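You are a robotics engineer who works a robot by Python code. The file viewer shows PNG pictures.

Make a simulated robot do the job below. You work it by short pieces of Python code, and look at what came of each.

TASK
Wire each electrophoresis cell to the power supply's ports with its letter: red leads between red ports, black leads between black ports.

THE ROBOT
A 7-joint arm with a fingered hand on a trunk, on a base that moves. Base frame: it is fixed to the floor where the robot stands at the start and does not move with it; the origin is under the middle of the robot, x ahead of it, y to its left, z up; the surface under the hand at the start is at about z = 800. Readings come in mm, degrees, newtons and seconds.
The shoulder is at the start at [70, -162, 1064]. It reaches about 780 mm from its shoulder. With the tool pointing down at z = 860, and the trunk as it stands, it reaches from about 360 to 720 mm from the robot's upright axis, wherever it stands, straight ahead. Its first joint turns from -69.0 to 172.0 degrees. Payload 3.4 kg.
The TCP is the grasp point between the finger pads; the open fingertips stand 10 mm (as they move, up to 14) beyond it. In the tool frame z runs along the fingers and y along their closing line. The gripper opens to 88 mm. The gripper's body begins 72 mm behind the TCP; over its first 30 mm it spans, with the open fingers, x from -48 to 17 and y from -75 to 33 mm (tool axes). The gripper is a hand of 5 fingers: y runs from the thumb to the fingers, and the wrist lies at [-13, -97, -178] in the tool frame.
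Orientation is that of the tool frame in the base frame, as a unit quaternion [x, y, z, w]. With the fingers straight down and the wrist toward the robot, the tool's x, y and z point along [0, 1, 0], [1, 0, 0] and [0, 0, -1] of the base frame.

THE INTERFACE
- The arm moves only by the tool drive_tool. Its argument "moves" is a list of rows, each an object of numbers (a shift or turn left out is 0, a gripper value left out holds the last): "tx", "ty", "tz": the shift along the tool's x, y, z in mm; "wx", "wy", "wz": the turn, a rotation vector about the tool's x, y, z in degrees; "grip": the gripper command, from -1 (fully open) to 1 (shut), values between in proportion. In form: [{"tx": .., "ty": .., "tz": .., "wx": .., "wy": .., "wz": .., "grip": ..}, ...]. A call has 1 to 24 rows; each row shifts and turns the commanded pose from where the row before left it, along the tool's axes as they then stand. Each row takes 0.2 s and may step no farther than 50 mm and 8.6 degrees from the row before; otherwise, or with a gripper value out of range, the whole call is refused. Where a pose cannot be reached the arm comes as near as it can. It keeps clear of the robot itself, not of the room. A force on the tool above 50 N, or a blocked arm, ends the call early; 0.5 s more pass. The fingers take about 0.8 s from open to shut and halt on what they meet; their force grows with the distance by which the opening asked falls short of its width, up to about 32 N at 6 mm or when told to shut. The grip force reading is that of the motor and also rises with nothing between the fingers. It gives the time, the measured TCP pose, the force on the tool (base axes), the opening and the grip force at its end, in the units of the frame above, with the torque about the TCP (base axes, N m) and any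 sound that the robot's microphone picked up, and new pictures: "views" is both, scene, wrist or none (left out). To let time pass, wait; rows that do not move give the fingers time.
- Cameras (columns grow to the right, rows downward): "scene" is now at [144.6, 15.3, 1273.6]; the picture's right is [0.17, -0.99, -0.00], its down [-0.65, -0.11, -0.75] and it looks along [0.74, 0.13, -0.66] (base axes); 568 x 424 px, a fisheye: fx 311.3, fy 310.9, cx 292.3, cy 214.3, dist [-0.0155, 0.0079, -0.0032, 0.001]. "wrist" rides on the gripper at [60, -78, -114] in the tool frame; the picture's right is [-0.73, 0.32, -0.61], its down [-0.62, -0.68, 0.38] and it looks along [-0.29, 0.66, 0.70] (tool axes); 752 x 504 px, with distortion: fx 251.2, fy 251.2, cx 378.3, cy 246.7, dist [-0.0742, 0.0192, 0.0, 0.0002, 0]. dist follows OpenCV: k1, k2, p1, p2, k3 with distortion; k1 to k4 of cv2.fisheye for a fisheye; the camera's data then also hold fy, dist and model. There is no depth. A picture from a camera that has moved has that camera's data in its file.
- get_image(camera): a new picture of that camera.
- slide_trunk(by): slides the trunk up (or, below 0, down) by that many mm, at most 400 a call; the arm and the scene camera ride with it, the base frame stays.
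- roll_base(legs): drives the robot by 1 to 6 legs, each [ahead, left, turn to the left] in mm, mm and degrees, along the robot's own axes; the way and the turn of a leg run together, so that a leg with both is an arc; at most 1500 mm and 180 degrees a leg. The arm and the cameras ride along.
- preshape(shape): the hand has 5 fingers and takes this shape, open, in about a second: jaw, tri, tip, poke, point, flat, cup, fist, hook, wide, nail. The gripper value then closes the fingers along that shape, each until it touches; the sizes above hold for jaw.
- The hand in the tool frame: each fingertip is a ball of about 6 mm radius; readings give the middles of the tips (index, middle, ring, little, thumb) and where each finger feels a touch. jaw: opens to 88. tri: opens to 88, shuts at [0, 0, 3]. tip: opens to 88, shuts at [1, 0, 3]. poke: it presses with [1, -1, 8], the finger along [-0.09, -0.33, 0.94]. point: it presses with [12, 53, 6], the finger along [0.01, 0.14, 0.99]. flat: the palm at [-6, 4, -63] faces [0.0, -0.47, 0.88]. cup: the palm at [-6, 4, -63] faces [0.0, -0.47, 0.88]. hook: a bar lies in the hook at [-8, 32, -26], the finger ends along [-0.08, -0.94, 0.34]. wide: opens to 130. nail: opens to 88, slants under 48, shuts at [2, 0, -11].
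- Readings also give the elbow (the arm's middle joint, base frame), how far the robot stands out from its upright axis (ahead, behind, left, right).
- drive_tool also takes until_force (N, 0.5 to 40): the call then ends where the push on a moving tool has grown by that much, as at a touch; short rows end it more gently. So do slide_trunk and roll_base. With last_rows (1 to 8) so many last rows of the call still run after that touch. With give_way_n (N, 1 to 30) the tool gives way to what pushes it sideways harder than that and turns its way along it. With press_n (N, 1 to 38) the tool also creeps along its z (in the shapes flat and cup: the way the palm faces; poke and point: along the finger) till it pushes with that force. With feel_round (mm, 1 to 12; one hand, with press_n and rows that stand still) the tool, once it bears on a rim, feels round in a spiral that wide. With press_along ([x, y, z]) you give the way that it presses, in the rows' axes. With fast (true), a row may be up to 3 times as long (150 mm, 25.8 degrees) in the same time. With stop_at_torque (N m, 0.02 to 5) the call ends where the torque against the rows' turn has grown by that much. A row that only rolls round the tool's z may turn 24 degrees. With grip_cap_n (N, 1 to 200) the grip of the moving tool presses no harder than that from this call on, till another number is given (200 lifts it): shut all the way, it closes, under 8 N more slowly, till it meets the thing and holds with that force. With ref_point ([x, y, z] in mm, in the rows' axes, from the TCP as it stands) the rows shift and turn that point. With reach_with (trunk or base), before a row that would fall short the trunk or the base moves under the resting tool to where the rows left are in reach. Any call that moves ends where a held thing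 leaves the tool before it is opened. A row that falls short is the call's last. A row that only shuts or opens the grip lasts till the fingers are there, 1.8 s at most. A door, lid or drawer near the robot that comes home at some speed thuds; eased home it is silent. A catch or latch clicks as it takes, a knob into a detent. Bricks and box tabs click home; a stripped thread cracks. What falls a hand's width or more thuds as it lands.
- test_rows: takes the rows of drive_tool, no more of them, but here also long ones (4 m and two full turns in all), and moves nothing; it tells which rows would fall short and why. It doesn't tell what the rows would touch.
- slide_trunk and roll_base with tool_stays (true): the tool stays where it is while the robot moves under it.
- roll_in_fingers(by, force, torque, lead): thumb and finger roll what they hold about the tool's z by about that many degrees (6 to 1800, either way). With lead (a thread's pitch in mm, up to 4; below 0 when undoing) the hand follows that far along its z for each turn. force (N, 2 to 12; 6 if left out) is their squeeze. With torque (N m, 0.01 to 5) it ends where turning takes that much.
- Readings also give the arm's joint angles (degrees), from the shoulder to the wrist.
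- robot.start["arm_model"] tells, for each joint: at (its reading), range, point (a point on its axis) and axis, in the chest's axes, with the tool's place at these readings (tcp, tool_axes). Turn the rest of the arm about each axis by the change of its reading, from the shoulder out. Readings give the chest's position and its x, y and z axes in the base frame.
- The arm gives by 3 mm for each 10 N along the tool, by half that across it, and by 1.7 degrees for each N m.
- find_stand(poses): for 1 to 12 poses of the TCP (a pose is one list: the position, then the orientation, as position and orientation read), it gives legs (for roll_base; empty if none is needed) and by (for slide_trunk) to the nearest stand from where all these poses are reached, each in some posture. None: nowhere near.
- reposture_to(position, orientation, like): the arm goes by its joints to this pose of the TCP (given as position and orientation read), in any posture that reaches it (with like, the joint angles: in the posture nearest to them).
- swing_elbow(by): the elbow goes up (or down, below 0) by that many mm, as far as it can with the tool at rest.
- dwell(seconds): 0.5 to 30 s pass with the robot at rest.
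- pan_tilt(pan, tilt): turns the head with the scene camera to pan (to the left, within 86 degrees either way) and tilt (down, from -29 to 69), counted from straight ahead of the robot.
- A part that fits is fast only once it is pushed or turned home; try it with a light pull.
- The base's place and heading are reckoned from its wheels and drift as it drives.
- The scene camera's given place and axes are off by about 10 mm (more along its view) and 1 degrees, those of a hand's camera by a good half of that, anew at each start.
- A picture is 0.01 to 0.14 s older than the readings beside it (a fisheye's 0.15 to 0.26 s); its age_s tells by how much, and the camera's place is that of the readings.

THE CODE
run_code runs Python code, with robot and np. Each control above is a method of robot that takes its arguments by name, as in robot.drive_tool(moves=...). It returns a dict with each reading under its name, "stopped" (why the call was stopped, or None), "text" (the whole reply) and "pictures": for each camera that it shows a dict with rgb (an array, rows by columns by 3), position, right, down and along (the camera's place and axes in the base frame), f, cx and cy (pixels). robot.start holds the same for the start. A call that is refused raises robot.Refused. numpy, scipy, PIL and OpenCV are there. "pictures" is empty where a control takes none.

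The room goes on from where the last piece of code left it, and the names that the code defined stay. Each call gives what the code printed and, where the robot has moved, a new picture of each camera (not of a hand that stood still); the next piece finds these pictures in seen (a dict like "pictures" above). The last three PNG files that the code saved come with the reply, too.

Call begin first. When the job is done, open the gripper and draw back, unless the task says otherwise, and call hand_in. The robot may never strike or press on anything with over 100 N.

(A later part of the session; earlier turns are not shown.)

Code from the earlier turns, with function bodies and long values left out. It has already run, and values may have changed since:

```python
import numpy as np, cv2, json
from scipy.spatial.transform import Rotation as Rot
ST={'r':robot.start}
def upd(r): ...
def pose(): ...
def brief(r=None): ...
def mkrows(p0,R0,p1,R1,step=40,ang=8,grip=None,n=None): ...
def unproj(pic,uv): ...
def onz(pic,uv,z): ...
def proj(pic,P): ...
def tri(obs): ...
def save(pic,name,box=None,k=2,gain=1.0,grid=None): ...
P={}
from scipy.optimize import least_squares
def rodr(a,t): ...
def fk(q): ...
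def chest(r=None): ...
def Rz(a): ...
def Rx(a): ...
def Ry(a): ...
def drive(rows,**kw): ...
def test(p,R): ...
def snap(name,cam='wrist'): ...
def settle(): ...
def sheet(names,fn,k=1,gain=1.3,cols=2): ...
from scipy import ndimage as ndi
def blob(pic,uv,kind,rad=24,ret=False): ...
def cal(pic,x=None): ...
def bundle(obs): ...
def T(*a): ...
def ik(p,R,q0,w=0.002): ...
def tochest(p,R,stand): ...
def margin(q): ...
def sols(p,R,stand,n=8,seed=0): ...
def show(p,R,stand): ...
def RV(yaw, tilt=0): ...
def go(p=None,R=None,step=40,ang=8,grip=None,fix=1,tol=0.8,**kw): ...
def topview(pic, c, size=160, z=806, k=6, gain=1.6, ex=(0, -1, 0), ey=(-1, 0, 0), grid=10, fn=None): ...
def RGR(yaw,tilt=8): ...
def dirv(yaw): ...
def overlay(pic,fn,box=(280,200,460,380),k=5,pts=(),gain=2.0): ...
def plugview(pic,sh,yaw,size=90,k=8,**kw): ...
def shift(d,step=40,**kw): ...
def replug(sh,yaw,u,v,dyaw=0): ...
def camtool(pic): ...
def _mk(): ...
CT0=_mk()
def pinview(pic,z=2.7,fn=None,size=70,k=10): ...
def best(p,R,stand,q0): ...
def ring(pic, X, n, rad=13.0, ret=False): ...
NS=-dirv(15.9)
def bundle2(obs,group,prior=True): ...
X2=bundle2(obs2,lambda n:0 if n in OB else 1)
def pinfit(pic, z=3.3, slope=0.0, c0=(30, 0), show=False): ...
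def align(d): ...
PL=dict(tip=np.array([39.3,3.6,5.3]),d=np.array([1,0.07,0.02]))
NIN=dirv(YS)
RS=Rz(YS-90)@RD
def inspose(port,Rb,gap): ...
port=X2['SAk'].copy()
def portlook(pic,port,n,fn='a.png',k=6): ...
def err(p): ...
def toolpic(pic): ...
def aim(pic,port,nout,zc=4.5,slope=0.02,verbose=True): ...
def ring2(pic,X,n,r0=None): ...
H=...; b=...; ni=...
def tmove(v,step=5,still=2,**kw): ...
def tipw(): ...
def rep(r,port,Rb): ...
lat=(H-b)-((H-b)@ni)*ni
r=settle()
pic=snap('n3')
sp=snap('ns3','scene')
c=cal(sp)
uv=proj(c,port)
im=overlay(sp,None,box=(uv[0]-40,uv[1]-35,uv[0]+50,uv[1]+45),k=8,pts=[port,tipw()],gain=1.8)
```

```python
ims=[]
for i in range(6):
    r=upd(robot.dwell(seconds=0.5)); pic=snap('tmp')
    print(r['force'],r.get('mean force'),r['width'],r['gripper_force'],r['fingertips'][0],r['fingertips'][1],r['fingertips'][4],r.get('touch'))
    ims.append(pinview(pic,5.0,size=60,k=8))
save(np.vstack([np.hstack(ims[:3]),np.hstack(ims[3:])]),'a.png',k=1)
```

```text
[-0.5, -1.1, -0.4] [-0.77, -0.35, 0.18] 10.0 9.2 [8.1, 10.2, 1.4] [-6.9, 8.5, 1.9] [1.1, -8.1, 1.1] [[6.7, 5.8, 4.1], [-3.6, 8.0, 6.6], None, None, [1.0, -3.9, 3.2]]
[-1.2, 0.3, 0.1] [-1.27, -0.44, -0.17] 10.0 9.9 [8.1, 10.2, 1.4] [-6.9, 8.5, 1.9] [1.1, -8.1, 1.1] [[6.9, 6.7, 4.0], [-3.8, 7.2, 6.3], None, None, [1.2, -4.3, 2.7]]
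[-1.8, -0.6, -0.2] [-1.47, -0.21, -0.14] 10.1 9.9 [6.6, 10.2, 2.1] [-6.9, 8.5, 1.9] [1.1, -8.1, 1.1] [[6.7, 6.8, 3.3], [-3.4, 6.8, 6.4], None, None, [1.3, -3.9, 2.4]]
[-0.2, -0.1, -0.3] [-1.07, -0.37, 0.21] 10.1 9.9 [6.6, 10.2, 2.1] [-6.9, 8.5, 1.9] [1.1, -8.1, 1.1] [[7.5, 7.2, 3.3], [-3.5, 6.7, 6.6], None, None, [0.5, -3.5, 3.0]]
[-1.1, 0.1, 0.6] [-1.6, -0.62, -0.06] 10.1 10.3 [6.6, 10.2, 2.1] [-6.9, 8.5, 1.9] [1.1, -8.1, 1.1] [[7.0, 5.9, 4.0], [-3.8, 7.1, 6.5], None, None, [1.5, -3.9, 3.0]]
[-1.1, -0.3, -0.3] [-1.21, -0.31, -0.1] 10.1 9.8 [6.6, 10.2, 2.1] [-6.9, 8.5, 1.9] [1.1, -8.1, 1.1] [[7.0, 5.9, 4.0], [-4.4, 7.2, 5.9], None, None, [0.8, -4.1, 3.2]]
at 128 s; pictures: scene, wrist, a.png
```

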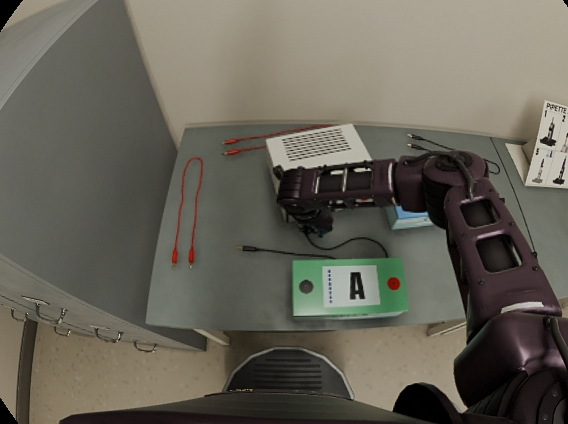

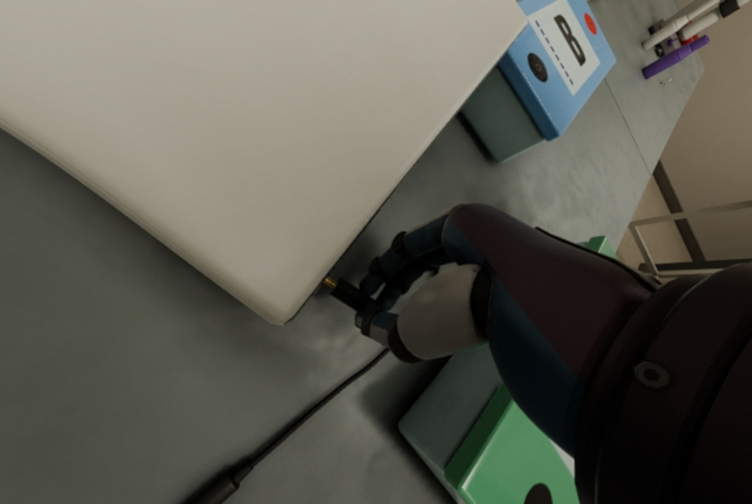

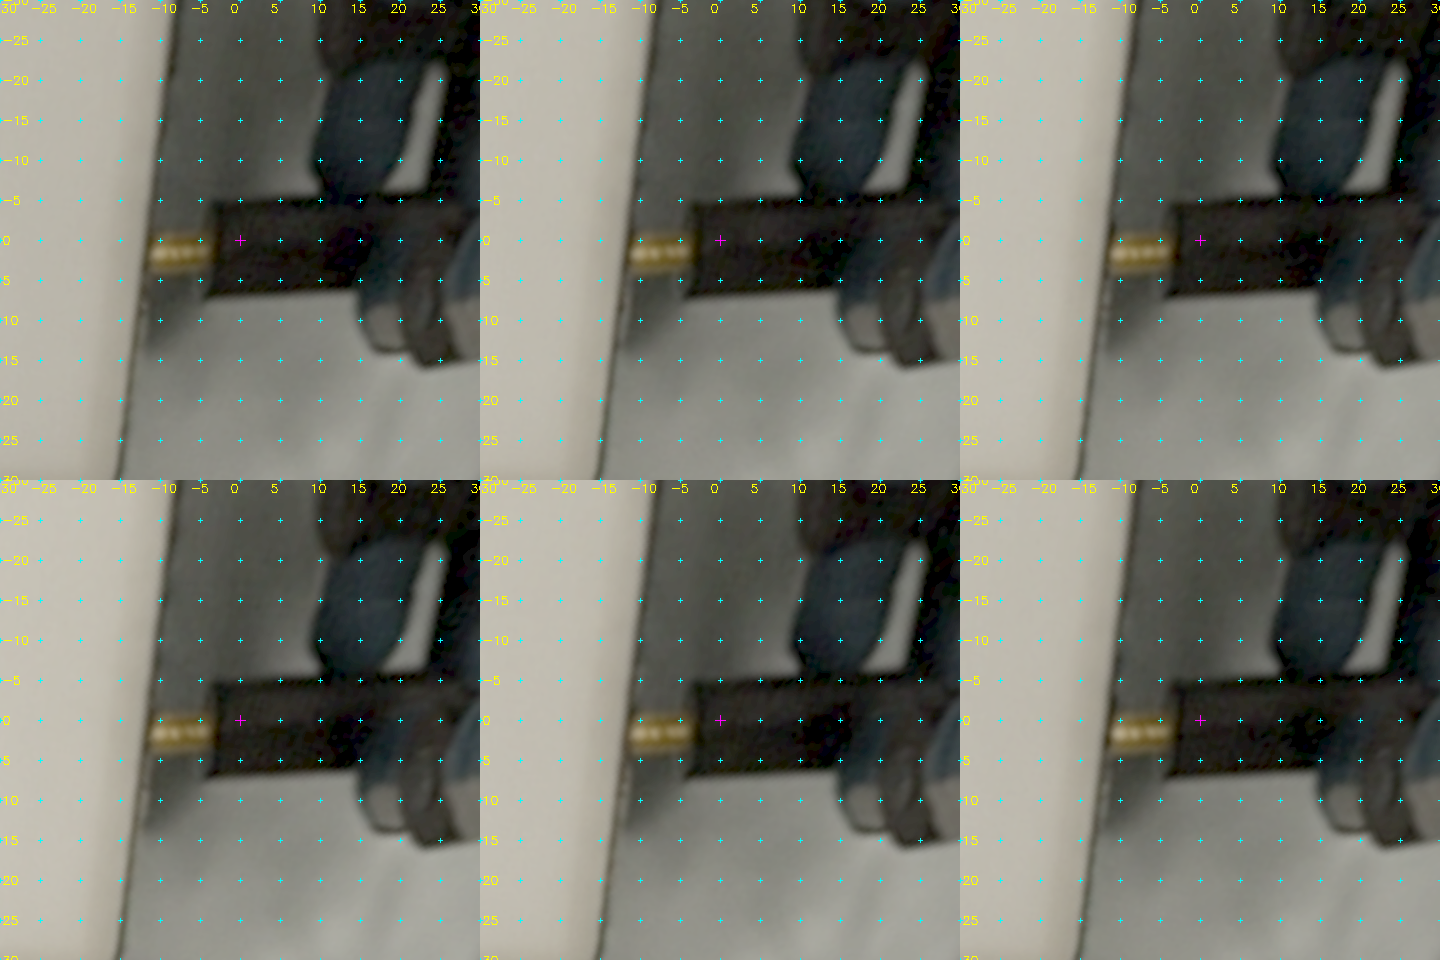

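```python
r=tmove(-ni*3,step=1); rep(r,port,RS); a1=pinview(snap('n4'),5.0,size=60,k=8)
r=tmove(-ni*10,step=2); rep(r,port,RS); a2=pinview(snap('n5'),5.0,size=60,k=8); print(pinfit(P['n5'],4.5,0.02))
r=tmove(-ni*22,step=4); rep(r,port,RS); a3=pinview(snap('n6'),5.0,size=60,k=8)
a,b,d,H,ni=aim(P['n6'],port,NS)
save(np.hstack([a1,a2,a3]),'a.png',k=1)
```

```text
tip-port [-1.4 -0.1 -0.4] F [0.2 0.1 0.6] w 9.9 gf 9.7 [[6.7, 7.0, 4.8], [-3.8, 7.6, 6.2], None, None, [1.8, -4.1, 3.5]] None []
tip-port [-13.6   0.   -0.6] F [ 0.3 -0.   0.5] w 8.5 gf 9.9 [[6.7, 6.4, 5.3], [-5.3, 6.5, 6.2], None, None, [1.3, -2.8, 2.4]] None []
(array([24.1, -1. ,  5. ]), array([40.5, -1.6,  5.3]), np.float64(-2.341807302009181), np.float64(4.203038487070195))
tip-port [-35.1   0.1  -0.5] F [ 0.5  0.  -0.1] w 8.4 gf 9.4 [[7.1, 7.0, 5.2], [-4.8, 5.6, 6.7], None, None, [1.5, -2.9, 4.0]] None []
pin [24.  -1.4  5. ] [40.6 -2.2  5.3] -2.6 4.2 | hole(tool) [74.2  5.   6.8] vs [75.3  5.1  6.6] rad 12.95 0.11
at 133 s; pictures: scene, wrist, a.png
```

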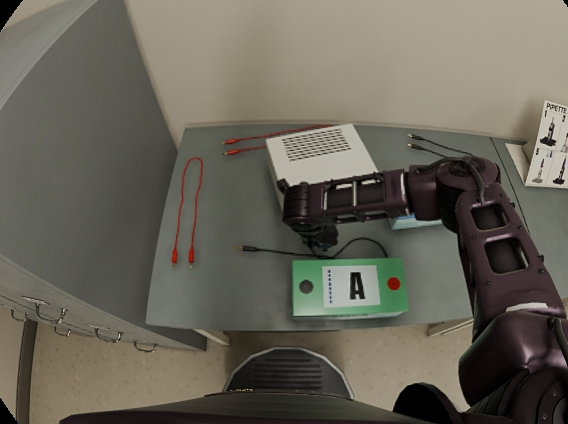

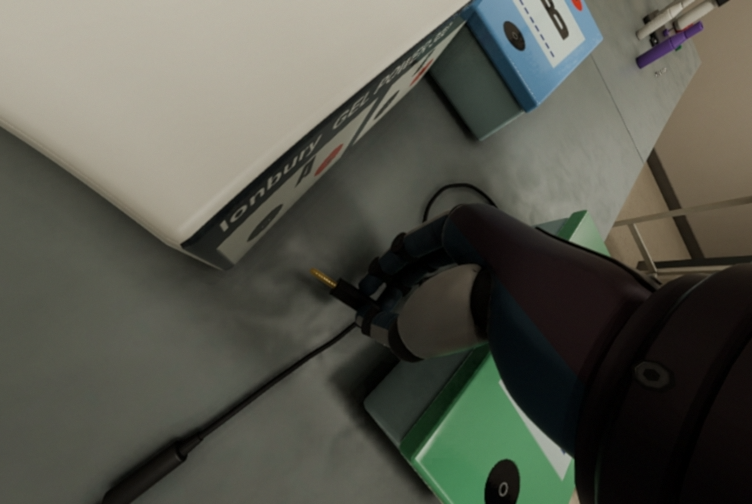

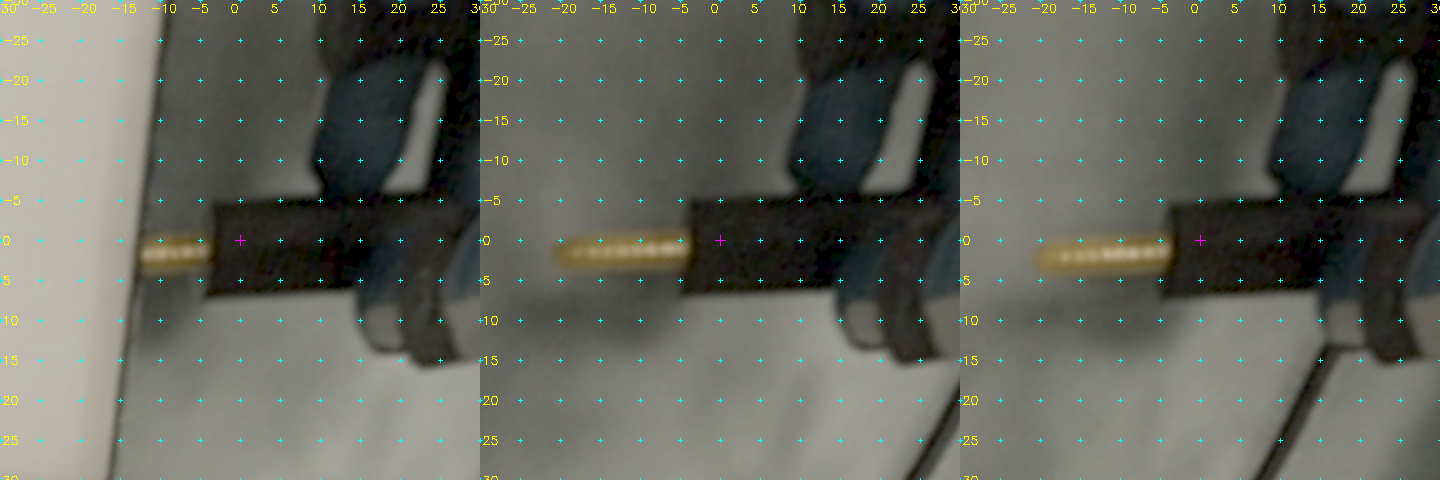

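```python
r=go([340,-10,850],RGR(45,-3),step=10,ang=4,fix=0); brief(); print(r.get('touch'))
r=go([378,80,830],RGR(75,-5),step=12,ang=4,fix=0); brief(); print(r.get('touch'))
r=shift([0,0,-22],step=2,until_force=2); brief(); print(r.get('touch'))
r=upd(robot.drive_tool(moves=[{'grip':0.45},{},{}])); brief()
r=shift([0,0,35],step=10); r=settle()
r=upd(robot.preshape(shape='nail')); 
r=upd(robot.drive_tool(moves=[{'grip':0.45},{},{}])); brief(); print(r['fingertips'])
pic=snap('k12'); sh=np.array([383,100,806.2]); yaw=75
save(np.hstack([overlay(pic,None,k=4),plugview(pic,sh,yaw)]),'a.png',k=1)
```

```text
t 135.2 pos [339.8, -9.0, 850.6] q [0.924, 0.382, -0.026, 0.011] F [0.2, 0.1, -0.4] T [-0.01, 0.01, 0.02] w 7.3 gf 9.7 stop None
[[6.1, 5.9, 4.7], [-4.8, 6.1, 7.4], None, None, [0.1, -3.9, 4.8]]
STOPPED stopped in row 9: the held thing left the tool; the commanded pose is now the measured one
off by 25.8 7.8 clock: 137.3
position: [367.8, 57.1, 836.3]
orientation: [0.832, 0.553, -0.033, 0.021]
force: [-0.8, -0.5, 0.0]
wrist_torque: [0.02, 0.0, -0.01]
width: 0.0
gripper_force: 5.8
shape: tri
fingertips: [[7.1, 5.3, 3.9], [-7.2, 2.8, 4.0], [-20.6, -6.6, -47.0], [-30.5, -7.4, -51.9], [0.1, -4.1, 2.2]]
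joint angles: [68.2, -6.0, -126.0, 71.6, 42.8, -75.3, 125.9]
elbow: [248.8, -108.7, 1177.0]
joints allow
t 137.3 pos [367.8, 57.1, 836.3] q [0.832, 0.553, -0.033, 0.021] F [-0.8, -0.5, 0.0] T [0.02, 0.0, -0.01] w 0.0 gf 5.8 stop stopped in row 9: the held thing left the tool; the commanded pose is now the measured one
None
STOPPED stopped in row 10: the force on the tool changed by as much as was asked; the commanded pose now lies on the row's line, as far along as the tool got
t 139.9 pos [369.0, 56.8, 820.1] q [0.832, 0.553, -0.033, 0.021] F [0.1, -0.2, 0.5] T [-0.03, 0.01, 0.01] w 0.0 gf 12.1 stop stopped in row 10: the force on the tool changed by as much as was asked; the commanded pose now lies on the row's line, as far along as the tool got
None
t 141.5 pos [368.8, 57.3, 819.9] q [0.832, 0.553, -0.033, 0.022] F [0.3, 0.1, 1.2] T [0.01, 0.0, -0.03] w 24.5 gf 0.0 stop None
t 146.3 pos [367.5, 56.6, 854.6] q [0.832, 0.553, -0.033, 0.022] F [-0.4, -0.3, -0.3] T [0.02, -0.02, 0.02] w 23.7 gf 0.0 stop None
[[2.2, 18.0, -10.7], [-6.1, -2.8, -39.1], [-20.8, -6.0, -46.1], [-31.0, -6.4, -50.3], [1.9, -17.9, -10.2]]
at 146 s; pictures: scene, wrist, a.png
```

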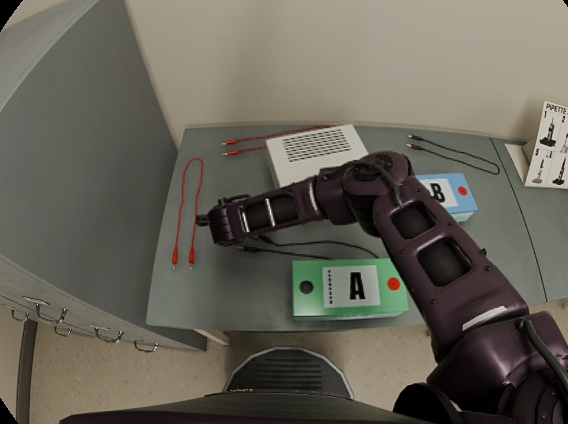

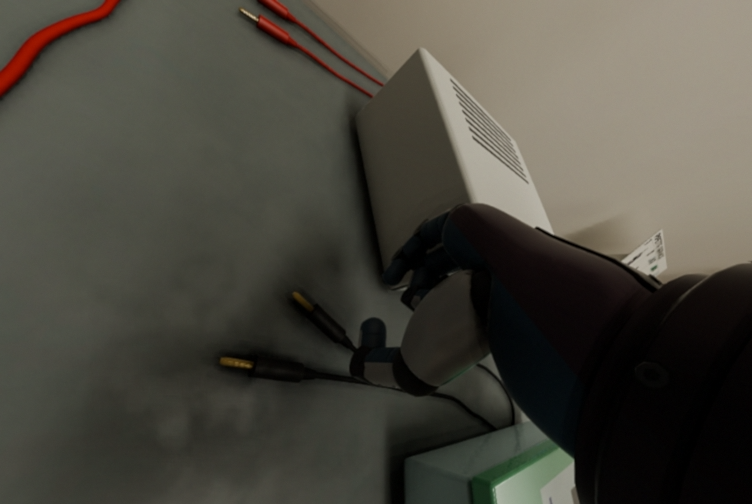

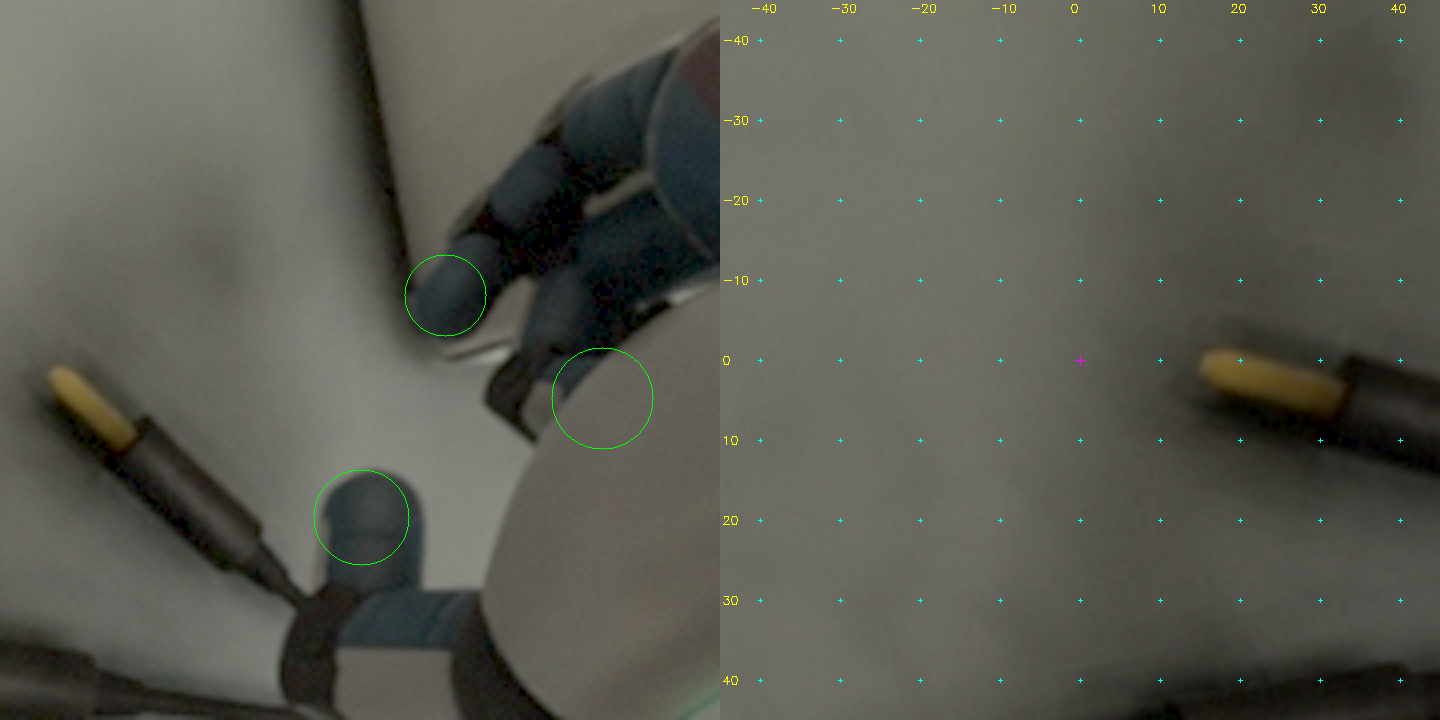

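```python
class Halt(Exception): pass
def drive(rows,**kw):
    r=None; views=kw.pop('views','none')
    for i in range(0,len(rows),24):
        last=i+24>=len(rows)
        r=upd(robot.drive_tool(moves=rows[i:i+24],views=views if last else 'none',**kw))
        if r['stopped']:
            if 'as much as was asked' in r['stopped'] or 'press_n' in kw and 'left the tool' not in r['stopped']: print('  [stop]',r['stopped'][:160]); break
            brief(r); raise Halt(r['stopped'])
    return r
def go(p=None,R=None,step=40,ang=8,grip=None,fix=1,tol=1.8,**kw):
    p0,R0=pose(); p=p0 if p is None else np.array(p,float); R=R0 if R is None else R
    r=drive(mkrows(p0,R0,p,R,step,ang,grip)+[{},{}],**kw)
    for i in range(fix+1):
        p1,R1=pose(); e=np.linalg.norm(p1-p); a=np.degrees(Rot.from_matrix(R1.T@R).magnitude())
        if r['stopped'] or e>8 or a>4 or i==fix or (e<tol and a<0.7): break
        r=drive(mkrows(p1,R1,p1+0.7*(p-p1),R)+[{},{}],**kw)
    if (e>8 or a>4) and not r['stopped']: print(r['text']); raise Halt('fell short by %.1f mm %.1f deg'%(e,a))
    return r
topview(P['k12'],(350,60),160,k=6,fn='a.png',gain=2)
```

```text
at 146 s; pictures: a.png
```

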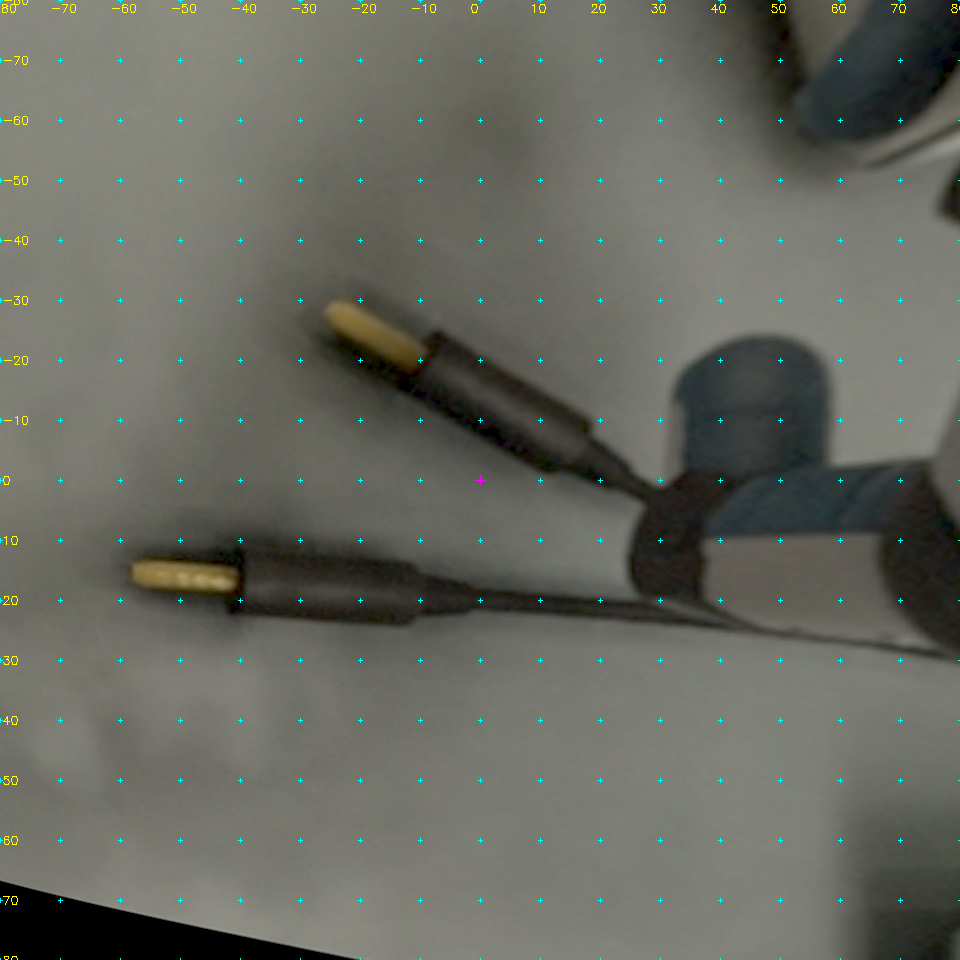

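```python
sh=np.array([333.5,101,806.2]); yaw=86
def npose(sh,yaw,back=19,z=812,tilt=0):
    R=RGR(yaw,tilt); g=sh-back*dirv(yaw); g[2]=z; return g-R@np.array([2,0,-11.]),R   # z: height of the tips' middles
p,R=npose(sh,yaw,z=835); r=go(p,R,step=20); pic=snap('k13'); brief(); print(r['fingertips'])
save(np.hstack([overlay(pic,None,k=4),plugview(pic,sh,yaw)]),'a.png',k=1)
```

```text
t 148.1 pos [332.7, 79.2, 824.3] q [0.733, 0.68, 0.0, 0.0] F [0.0, -1.0, -0.2] T [0.01, -0.01, -0.01] w 24.3 gf 0.1 stop None
[[2.2, 18.0, -10.7], [-6.1, -2.8, -39.1], [-20.8, -6.0, -46.1], [-31.0, -6.4, -50.3], [0.5, -18.9, -12.5]]
at 148 s; pictures: scene, wrist, a.png
```

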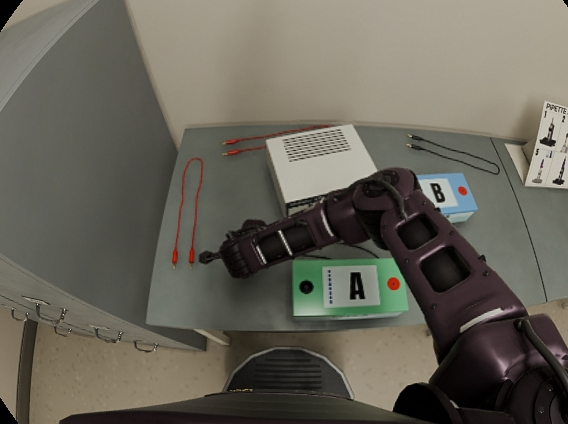

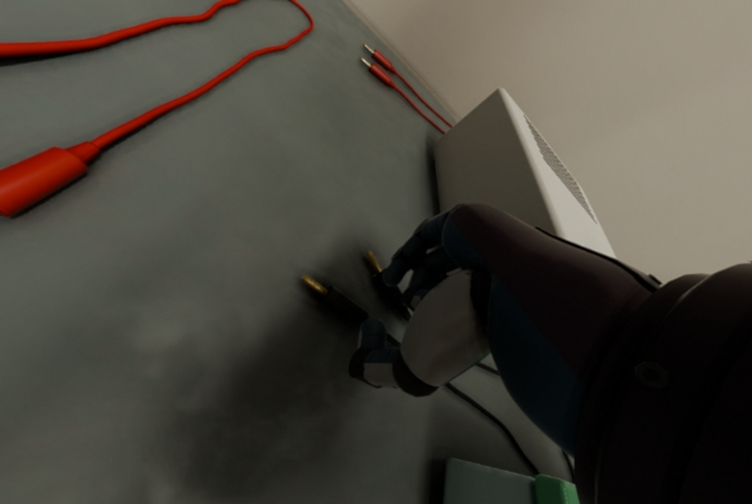

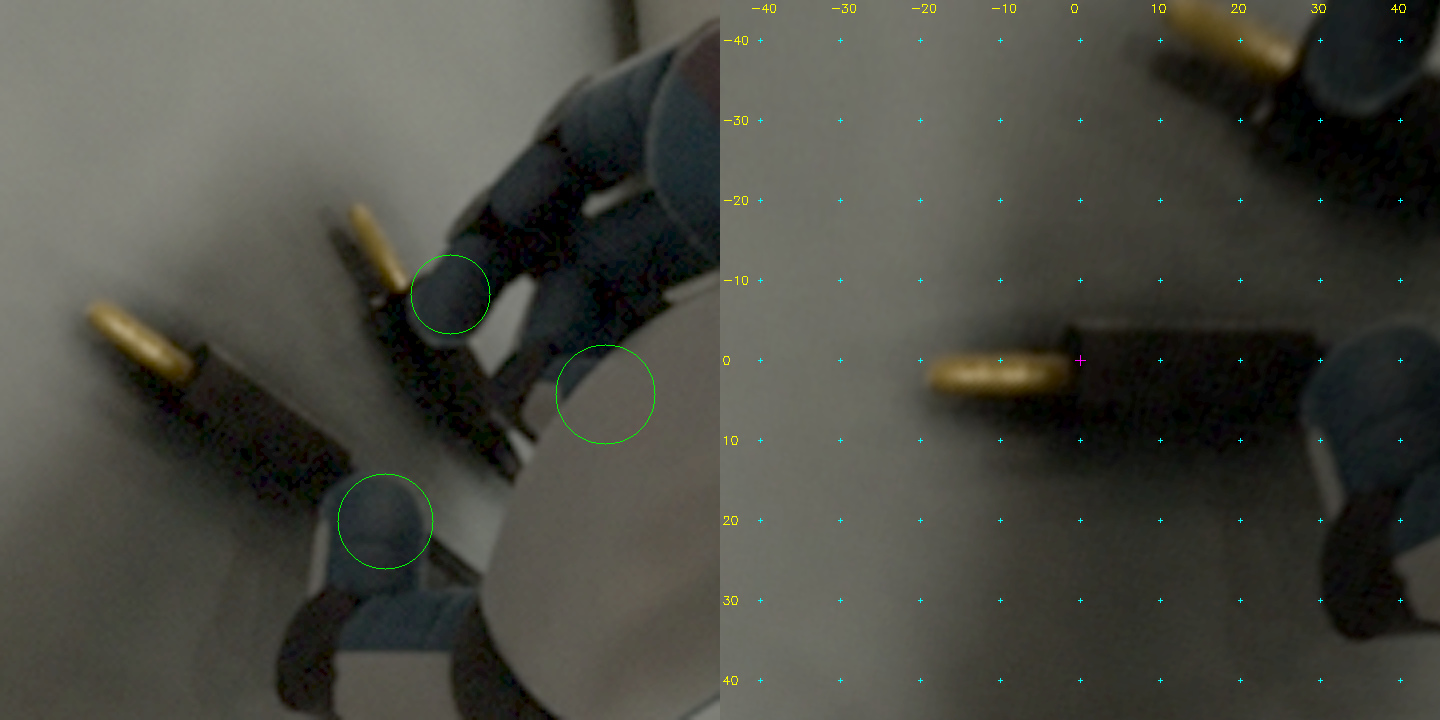

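```python
def tch(r=None):
    r=r or ST['r']; f=r['fingertips']; t=r.get('touch') or [None]*5
    print('  z %.1f w %.1f gf %.1f F'%(r['position'][2],r['width'],r['gripper_force']),r.get('mean force',r['force']),'idx',f[0],t[0],'th',f[4],t[4],'others',t[1:4] if any(t[1:4]) else '')
sh,yaw=replug(sh,yaw,-1,1.5)
p,R=npose(sh,yaw,z=816); r=go(p,R,step=10); tch()
r=shift([0,0,-14],step=1.5,until_force=2.5); tch()
r=drive([{},{},{}],press_n=3); tch()
r=drive([{'grip':1},{},{},{},{},{}],press_n=3,grip_cap_n=5); tch()
pic=snap('k14')
r=shift([0,0,10],step=4); r=settle(); tch(); pic2=snap('k15')
save(np.hstack([overlay(pic,None,k=4),overlay(pic2,None,k=4)]),'a.png',k=1)
```

```text
z 805.1 w 24.3 gf 0.0 F [0.12, 0.45, -0.33] idx [2.2, 18.0, -10.7] None th [0.5, -18.9, -12.5] None others 
  [stop] stopped in row 9: the force on the tool changed by as much as was asked; the commanded pose now lies on the row's line, as far along as the tool got
  z 795.5 w 24.2 gf 0.0 F [-0.6, -0.2, 1.4] idx [1.7, 18.2, -11.5] [5.1, 14.8, -4.9] th [0.5, -18.9, -12.5] None others 
  z 795.8 w 24.5 gf 0.1 F [-0.63, -0.52, 2.31] idx [1.7, 18.2, -11.5] [4.4, 15.2, -4.1] th [0.5, -18.9, -12.5] None others 
  z 795.9 w 6.0 gf 5.0 F [-0.61, -0.36, 3.03] idx [4.4, 5.7, -11.4] [4.7, 3.1, -10.4] th [1.9, -13.9, -10.2] [1.4, -9.7, -11.1] others 
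  z 805.6 w 5.9 gf 4.7 F [-0.35, -0.26, 0.17] idx [4.1, 5.5, -9.8] [2.6, 2.5, -10.4] th [1.9, -13.9, -10.2] [1.9, -9.3, -10.4] others
at 156 s; pictures: scene, wrist, a.png
```

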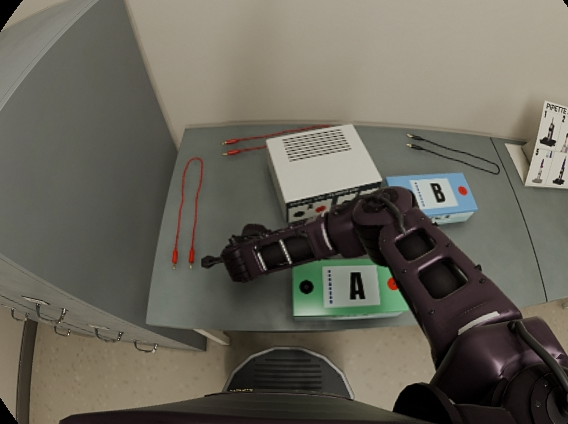

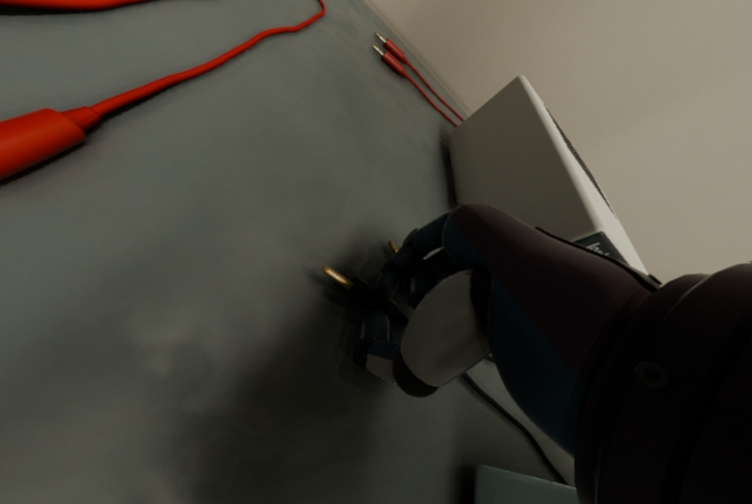

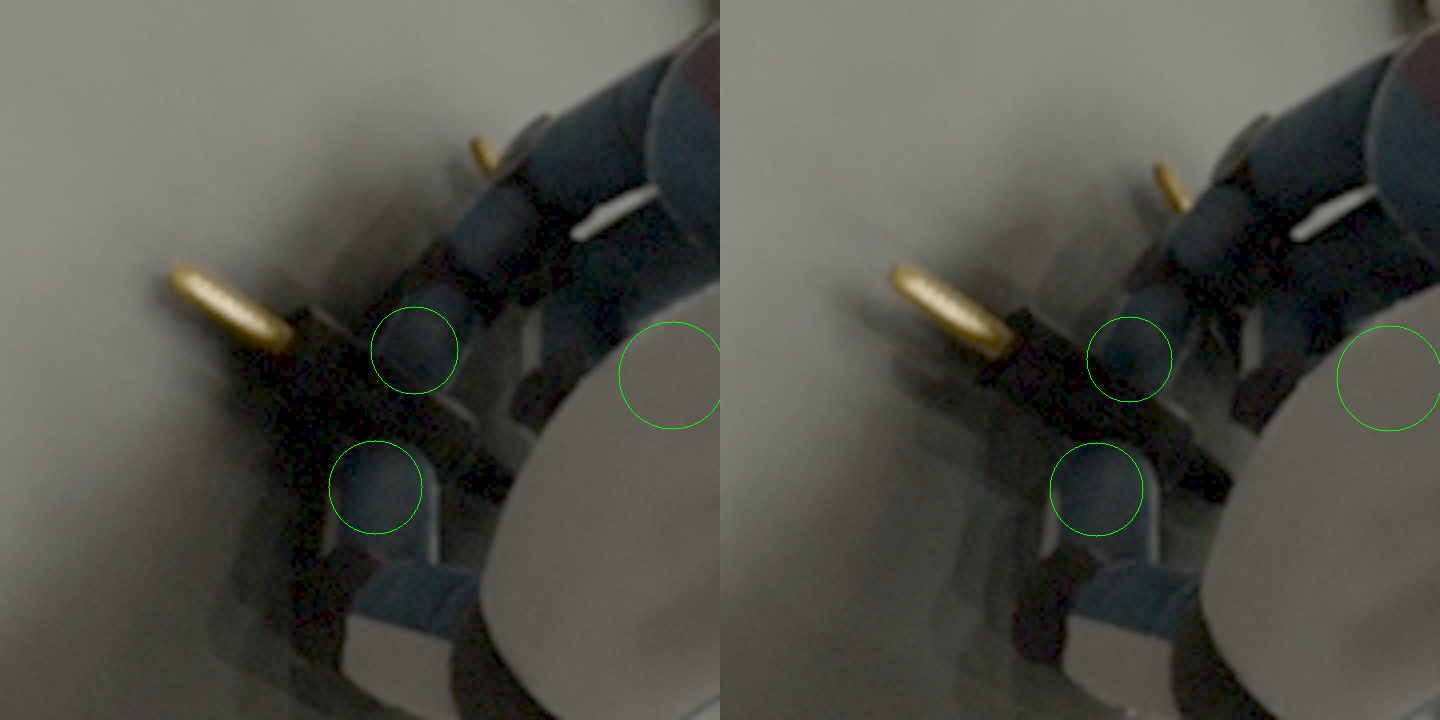

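```python
ims=[]
for cap in (8,12,16):
    r=drive([{'grip':1},{},{},{}],grip_cap_n=cap); r=upd(robot.dwell(seconds=2)); tch(); pic=snap('k16_%d'%cap)
    print('   ',pinfit(pic,-10.4,0,c0=(30,-3))); ims.append(pinview(pic,-10.4,size=60,k=8))
save(np.hstack(ims),'a.png',k=1)
```

```text
z 805.5 w 3.5 gf 8.0 F [0.01, 0.16, -0.2] idx [3.5, 5.3, -10.1] [3.0, 1.8, -10.8] th [2.0, -13.9, -11.0] [1.7, -9.9, -10.8] others 
    (array([ 23.8,  -5.2, -10.4]), array([ 38.4,  -6.2, -10.4]), np.float64(-3.903032465650693), np.float64(3.9407560038729477))
  z 805.5 w 3.4 gf 11.8 F [0.06, 0.09, -0.1] idx [3.5, 5.3, -10.1] [2.9, 2.4, -10.6] th [0.1, -14.2, -11.4] [1.2, -10.7, -10.4] others 
    (array([ 22.7,  -5.9, -10.4]), array([ 38.4,  -7.5, -10.4]), np.float64(-5.519744391656753), np.float64(3.8640747101850432))
  z 805.5 w 3.3 gf 15.9 F [-0.09, 0.05, -0.17] idx [4.1, 4.3, -10.6] [2.4, 2.2, -9.5] th [0.7, -14.3, -11.9] [0.8, -10.1, -10.6] others 
    (array([ 21.9,  -7.1, -10.4]), array([ 37.8, -10. , -10.4]), np.float64(-10.147718362886362), np.float64(3.7415912678178564))
at 165 s; pictures: scene, wrist, a.png
```

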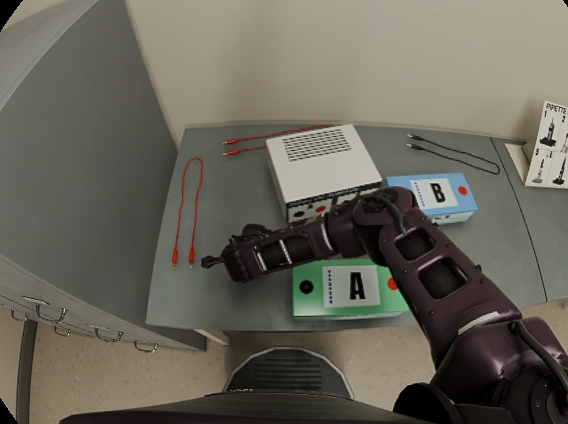

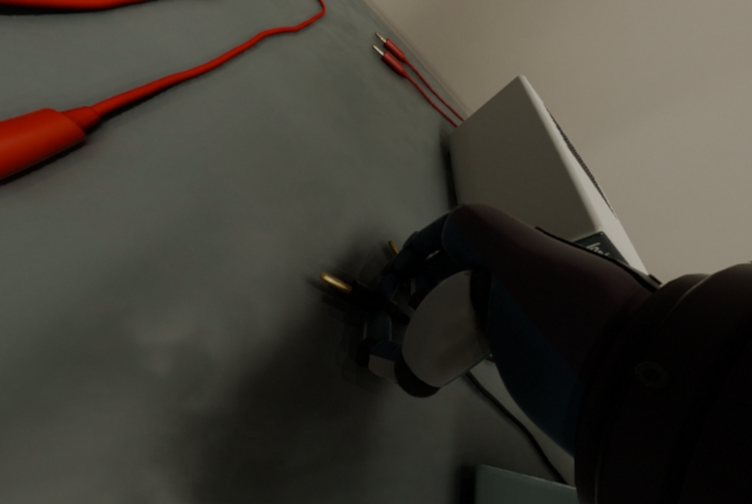

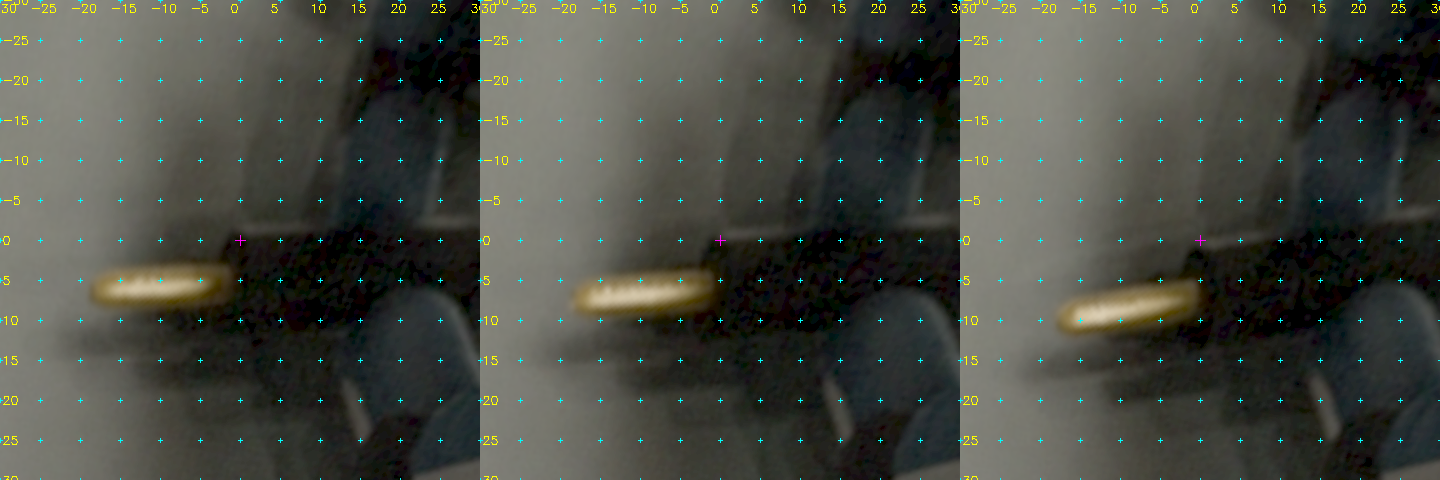

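```python
r=drive([{'grip':1},{},{}],grip_cap_n=6); tch()
r=shift([0,0,-12],step=1.5,until_force=2); tch()
r=drive([{'grip':0.5},{},{}]); tch()
r=shift([0,0,1.5],step=1.5); r=settle(); tch()
ims=[]
for i in range(5):
    r=drive([{'wy':2.5},{'wy':2.5},{},{}],ref_point=[2,0,-11],until_force=2); tch(); print(r.get('touch'))
    if r['stopped']: break
pic=snap('k17'); p,R=pose(); print('tilt',np.degrees(np.arcsin(R[2,0])))
save(np.hstack([overlay(pic,None,k=4),plugview(pic,sh,yaw)]),'a.png',k=1)
```

```text
z 805.5 w 3.9 gf 6.6 F [-0.03, -0.02, 0.1] idx [3.3, 5.0, -9.7] [3.4, 1.7, -10.0] th [3.2, -14.7, -10.8] [2.7, -9.1, -11.3] others 
  [stop] stopped in row 8: the force on the tool changed by as much as was asked; the commanded pose now lies on the row's line, as far along as the tool got
  z 796.9 w 4.3 gf 6.1 F [-0.4, -0.4, 2.0] idx [3.3, 5.0, -9.7] [2.5, 1.8, -10.0] th [1.6, -14.4, -10.7] [1.3, -10.2, -10.9] others 
  z 796.8 w 21.9 gf 0.1 F [0.15, 0.06, 0.67] idx [1.1, 16.0, -10.6] [4.9, 12.7, -3.3] th [1.9, -16.9, -12.3] None others 
  z 797.3 w 22.5 gf 0.0 F [0.2, -0.49, -0.36] idx [3.2, 17.0, -10.4] None th [1.9, -16.9, -12.3] None others 
  z 798.1 w 22.5 gf 0.1 F [-0.29, 0.38, -0.52] idx [3.2, 17.0, -10.4] None th [1.9, -16.9, -12.3] None others 
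None
  z 797.4 w 22.5 gf 0.1 F [-0.15, 0.35, 0.02] idx [3.2, 17.0, -10.4] None th [1.9, -16.9, -12.3] None others 
None
  z 797.9 w 22.5 gf 0.0 F [0.17, 0.04, 0.02] idx [3.2, 17.0, -10.4] None th [1.9, -16.9, -12.3] None others 
None
  z 797.1 w 22.5 gf 0.0 F [0.12, 0.02, 0.12] idx [3.2, 17.0, -10.4] None th [1.9, -16.9, -12.3] None others 
None
  z 797.2 w 22.5 gf 0.1 F [0.3, -0.01, 0.23] idx [3.2, 17.0, -10.4] None th [1.9, -16.9, -12.3] None others 
None
tilt 24.91721783254647
at 177 s; pictures: scene, wrist, a.png
```

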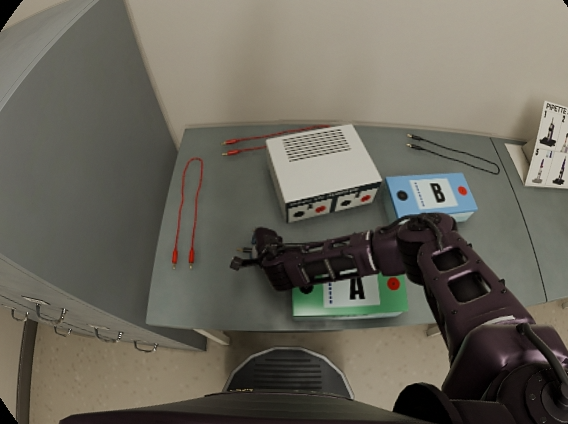

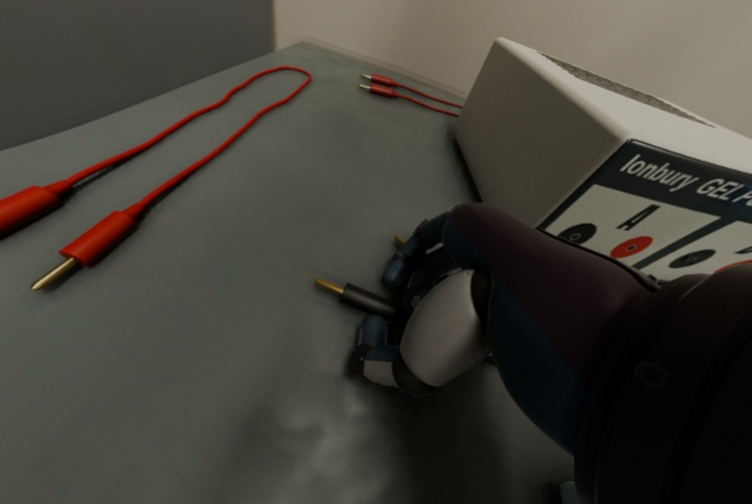

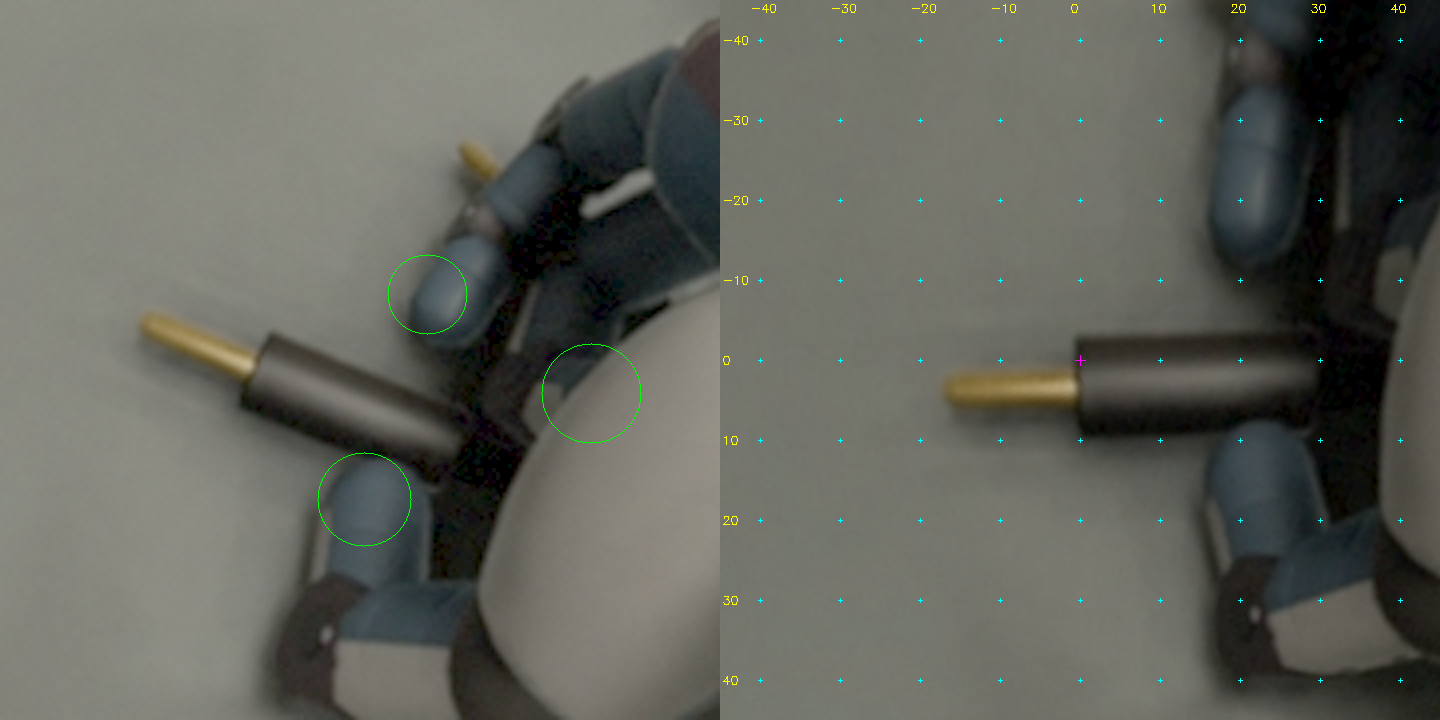

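```python
HS=[(2,22,-18,7),(6,38,-35,8),(8,30,-75,12),(-9,28,-35,8),(-8,8,-28,7),(-24,24,-38,8),(-22,5,-34,7),(-37,18,-45,8),(-33,3,-42,7),(-31,-7,-51,7),(-8,32,-76,10),(-24,30,-77,10),(-38,24,-80,10),(1,-32,-15,8),(4,-38,-50,15),
 (-36,-5,-80,12),(-36,-30,-100,12),(-36,-5,-110,12),(5,-50,-85,14),(-13,-50,-115,34),(-13,-70,-142,36),(-13,-97,-178,42),(58,-77,-113,24),(40,-88,-135,14)]
HS=np.array(HS,float)
BOX={'PS':((527,-86.5),15.75,(98,118),906),'A':((221,-134),0.7,(62,121),878),'B':((455,-371),6.8,(60,119),877),'table':((445,-800),0,(310,1137),800.5),'cab':((450,900),0,(340,500),1330),'wall':((1257,0),0,(500,3000),3000)}
def sdist(C,b):
    c,yw,h,top=b; L=(C[:,:2]-c)@Rz(yw)[:2,:2]; q=np.c_[np.abs(L)-h,C[:,2]-top]
    return np.linalg.norm(np.maximum(q,0),axis=1)+np.minimum(q.max(1),0)
def clear(p,R,q=None,stand=None):
    C=p+HS[:,:3]@R.T; rr=HS[:,3]
    if q is not None:
        w=fk(q)[2]@Rz(stand[2]).T+[stand[0],stand[1],stand[3]]
        t=np.linspace(0,1,8)[:,None]; C=np.vstack([C,w[3]+(w[5]-w[3])*t,w[1]+(w[3]-w[1])*t]); rr=np.r_[rr,[52]*8,[62]*8]
    out={}
    for k,b in BOX.items():
        d=sdist(C,b)-rr
        if d.min()<30: out[k]=(round(d.min()),int(d.argmin()))
    return out
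def stand_now():
    r=ST['r']; c=r['chest position']; return (c[0],c[1],r['robot x, y, heading'][2],c[2])
PIN=np.array([2,-2,-10.5])
def plugpose(tip,Rb,tilt,reach=37): 
    R=Rb@Ry(tilt); return np.array(tip)-reach*Rb[:,0]-R@PIN,R
st=stand_now(); print(st)
for tilt in (25,35):
  for roll in (10,25):
    for f,gap in (('SAk',30),('SAk',-17),('SAr',30),('SBr',30),('SBr',-17)):
        p,R=plugpose(X2[f]-gap*NIN,RS@Rx(roll),tilt); S=sols(p,R,st,n=5); S.sort(key=lambda q:-margin(q))
        print(tilt,roll,f,gap,clear(p,R),[(q.round(0).tolist(),round(margin(q))) for q in S[:2]])
```

```text
(-97.7, -1.5, 0.0, 1306.1)
25 10 SAk 30 {'A': (-2, 12)} [([-2.0, -16.0, -14.0, 92.0, 136.0, 73.0, -79.0], 7), ([-1.0, -14.0, -16.0, 92.0, -43.0, -74.0, 103.0], 7)]
25 10 SAk -17 {'PS': (16, 13)} [([8.0, -14.0, -17.0, 81.0, -41.0, -74.0, 107.0], 7), ([8.0, -17.0, -14.0, 81.0, 137.0, 72.0, -76.0], 6)]
25 10 SAr 30 {'A': (6, 15)} [([-0.0, -13.0, -8.0, 94.0, 142.0, 71.0, -85.0], 10), ([0.0, -10.0, -10.0, 94.0, -37.0, -72.0, 97.0], 9)]
25 10 SBr 30 {'B': (-6, 1)} [([6.0, 13.0, -13.0, 91.0, -14.0, -73.0, 101.0], 8)]
25 10 SBr -17 {'PS': (16, 13), 'B': (0, 11)} [([14.0, -2.0, 1.0, 80.0, -24.0, -66.0, 88.0], 15), ([18.0, 18.0, -27.0, 80.0, -8.0, -73.0, 112.0], 8)]
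25 25 SAk 30 {'A': (-4, 15)} [([36.0, 27.0, -79.0, 96.0, 16.0, -81.0, 160.0], 0)]
25 25 SAk -17 {'PS': (16, 13)} [([26.0, 16.0, -55.0, 85.0, 7.0, -81.0, 139.0], 0)]
25 25 SAr 30 {'A': (7, 15)} [([16.0, 24.0, -46.0, 97.0, 6.0, -81.0, 133.0], 0)]
25 25 SBr 30 {'B': (-9, 1)} [([44.0, 47.0, -83.0, 90.0, 30.0, -58.0, 150.0], 22), ([26.0, 42.0, -54.0, 90.0, 24.0, -65.0, 133.0], 16)]
25 25 SBr -17 {'PS': (16, 13), 'B': (-13, 11)} [([40.0, 38.0, -68.0, 79.0, 30.0, -60.0, 136.0], 21), ([77.0, -21.0, 137.0, 79.0, -43.0, -26.0, -14.0], 2)]
35 10 SAk 30 {'A': (-13, 15)} [([-4.0, -9.0, -21.0, 93.0, -44.0, -67.0, 116.0], 14), ([-5.0, -10.0, -20.0, 93.0, 135.0, 66.0, -65.0], 13)]
35 10 SAk -17 {'PS': (17, 13), 'A': (17, 16)} [([5.0, -10.0, -22.0, 83.0, -42.0, -68.0, 118.0], 13), ([4.0, -12.0, -20.0, 83.0, 136.0, 66.0, -63.0], 11)]
35 10 SAr 30 {'A': (-5, 15)} [([-4.0, -7.0, -14.0, 95.0, 142.0, 64.0, -72.0], 16), ([-3.0, -5.0, -15.0, 95.0, -37.0, -65.0, 110.0], 16)]
35 10 SBr 30 {'A': (18, 16), 'B': (-7, 1)} [([1.0, 9.0, -8.0, 93.0, -19.0, -61.0, 104.0], 20), ([1.0, 3.0, -1.0, 93.0, 159.0, 59.0, -84.0], 5)]
35 10 SBr -17 {'PS': (17, 13), 'B': (-4, 11)} [([10.0, 4.0, -6.0, 82.0, -22.0, -59.0, 101.0], 22), ([11.0, 12.0, -16.0, 82.0, -18.0, -62.0, 111.0], 19)]
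35 25 SAk 30 {'A': (-15, 15), 'table': (29, 5)} [([-3.0, -5.0, -19.0, 98.0, -23.0, -69.0, 113.0], 12), ([-4.0, -8.0, -15.0, 98.0, 155.0, 68.0, -71.0], 9)]
35 25 SAk -17 {'PS': (17, 13), 'A': (21, 17), 'table': (29, 5)} [([6.0, -5.0, -21.0, 88.0, -22.0, -69.0, 116.0], 12), ([4.0, -10.0, -14.0, 88.0, 155.0, 67.0, -70.0], 9)]
35 25 SAr 30 {'A': (-2, 15), 'table': (29, 5)} [([-1.0, 3.0, -16.0, 99.0, -15.0, -69.0, 112.0], 12), ([-3.0, -5.0, -8.0, 99.0, 162.0, 67.0, -78.0], 2)]
35 25 SBr 30 {'A': (22, 17), 'B': (-9, 1)} [([5.0, 24.0, -18.0, 93.0, 6.0, -64.0, 115.0], 17), ([78.0, -20.0, 144.0, 93.0, -12.0, -40.0, -42.0], 3)]
35 25 SBr -17 {'PS': (17, 13), 'B': (-14, 10)} [([37.0, 40.0, -70.0, 82.0, 19.0, -55.0, 151.0], 21), ([17.0, 26.0, -30.0, 82.0, 9.0, -61.0, 122.0], 20)]
at 177 s; pictures: none, as the robot has not moved
```

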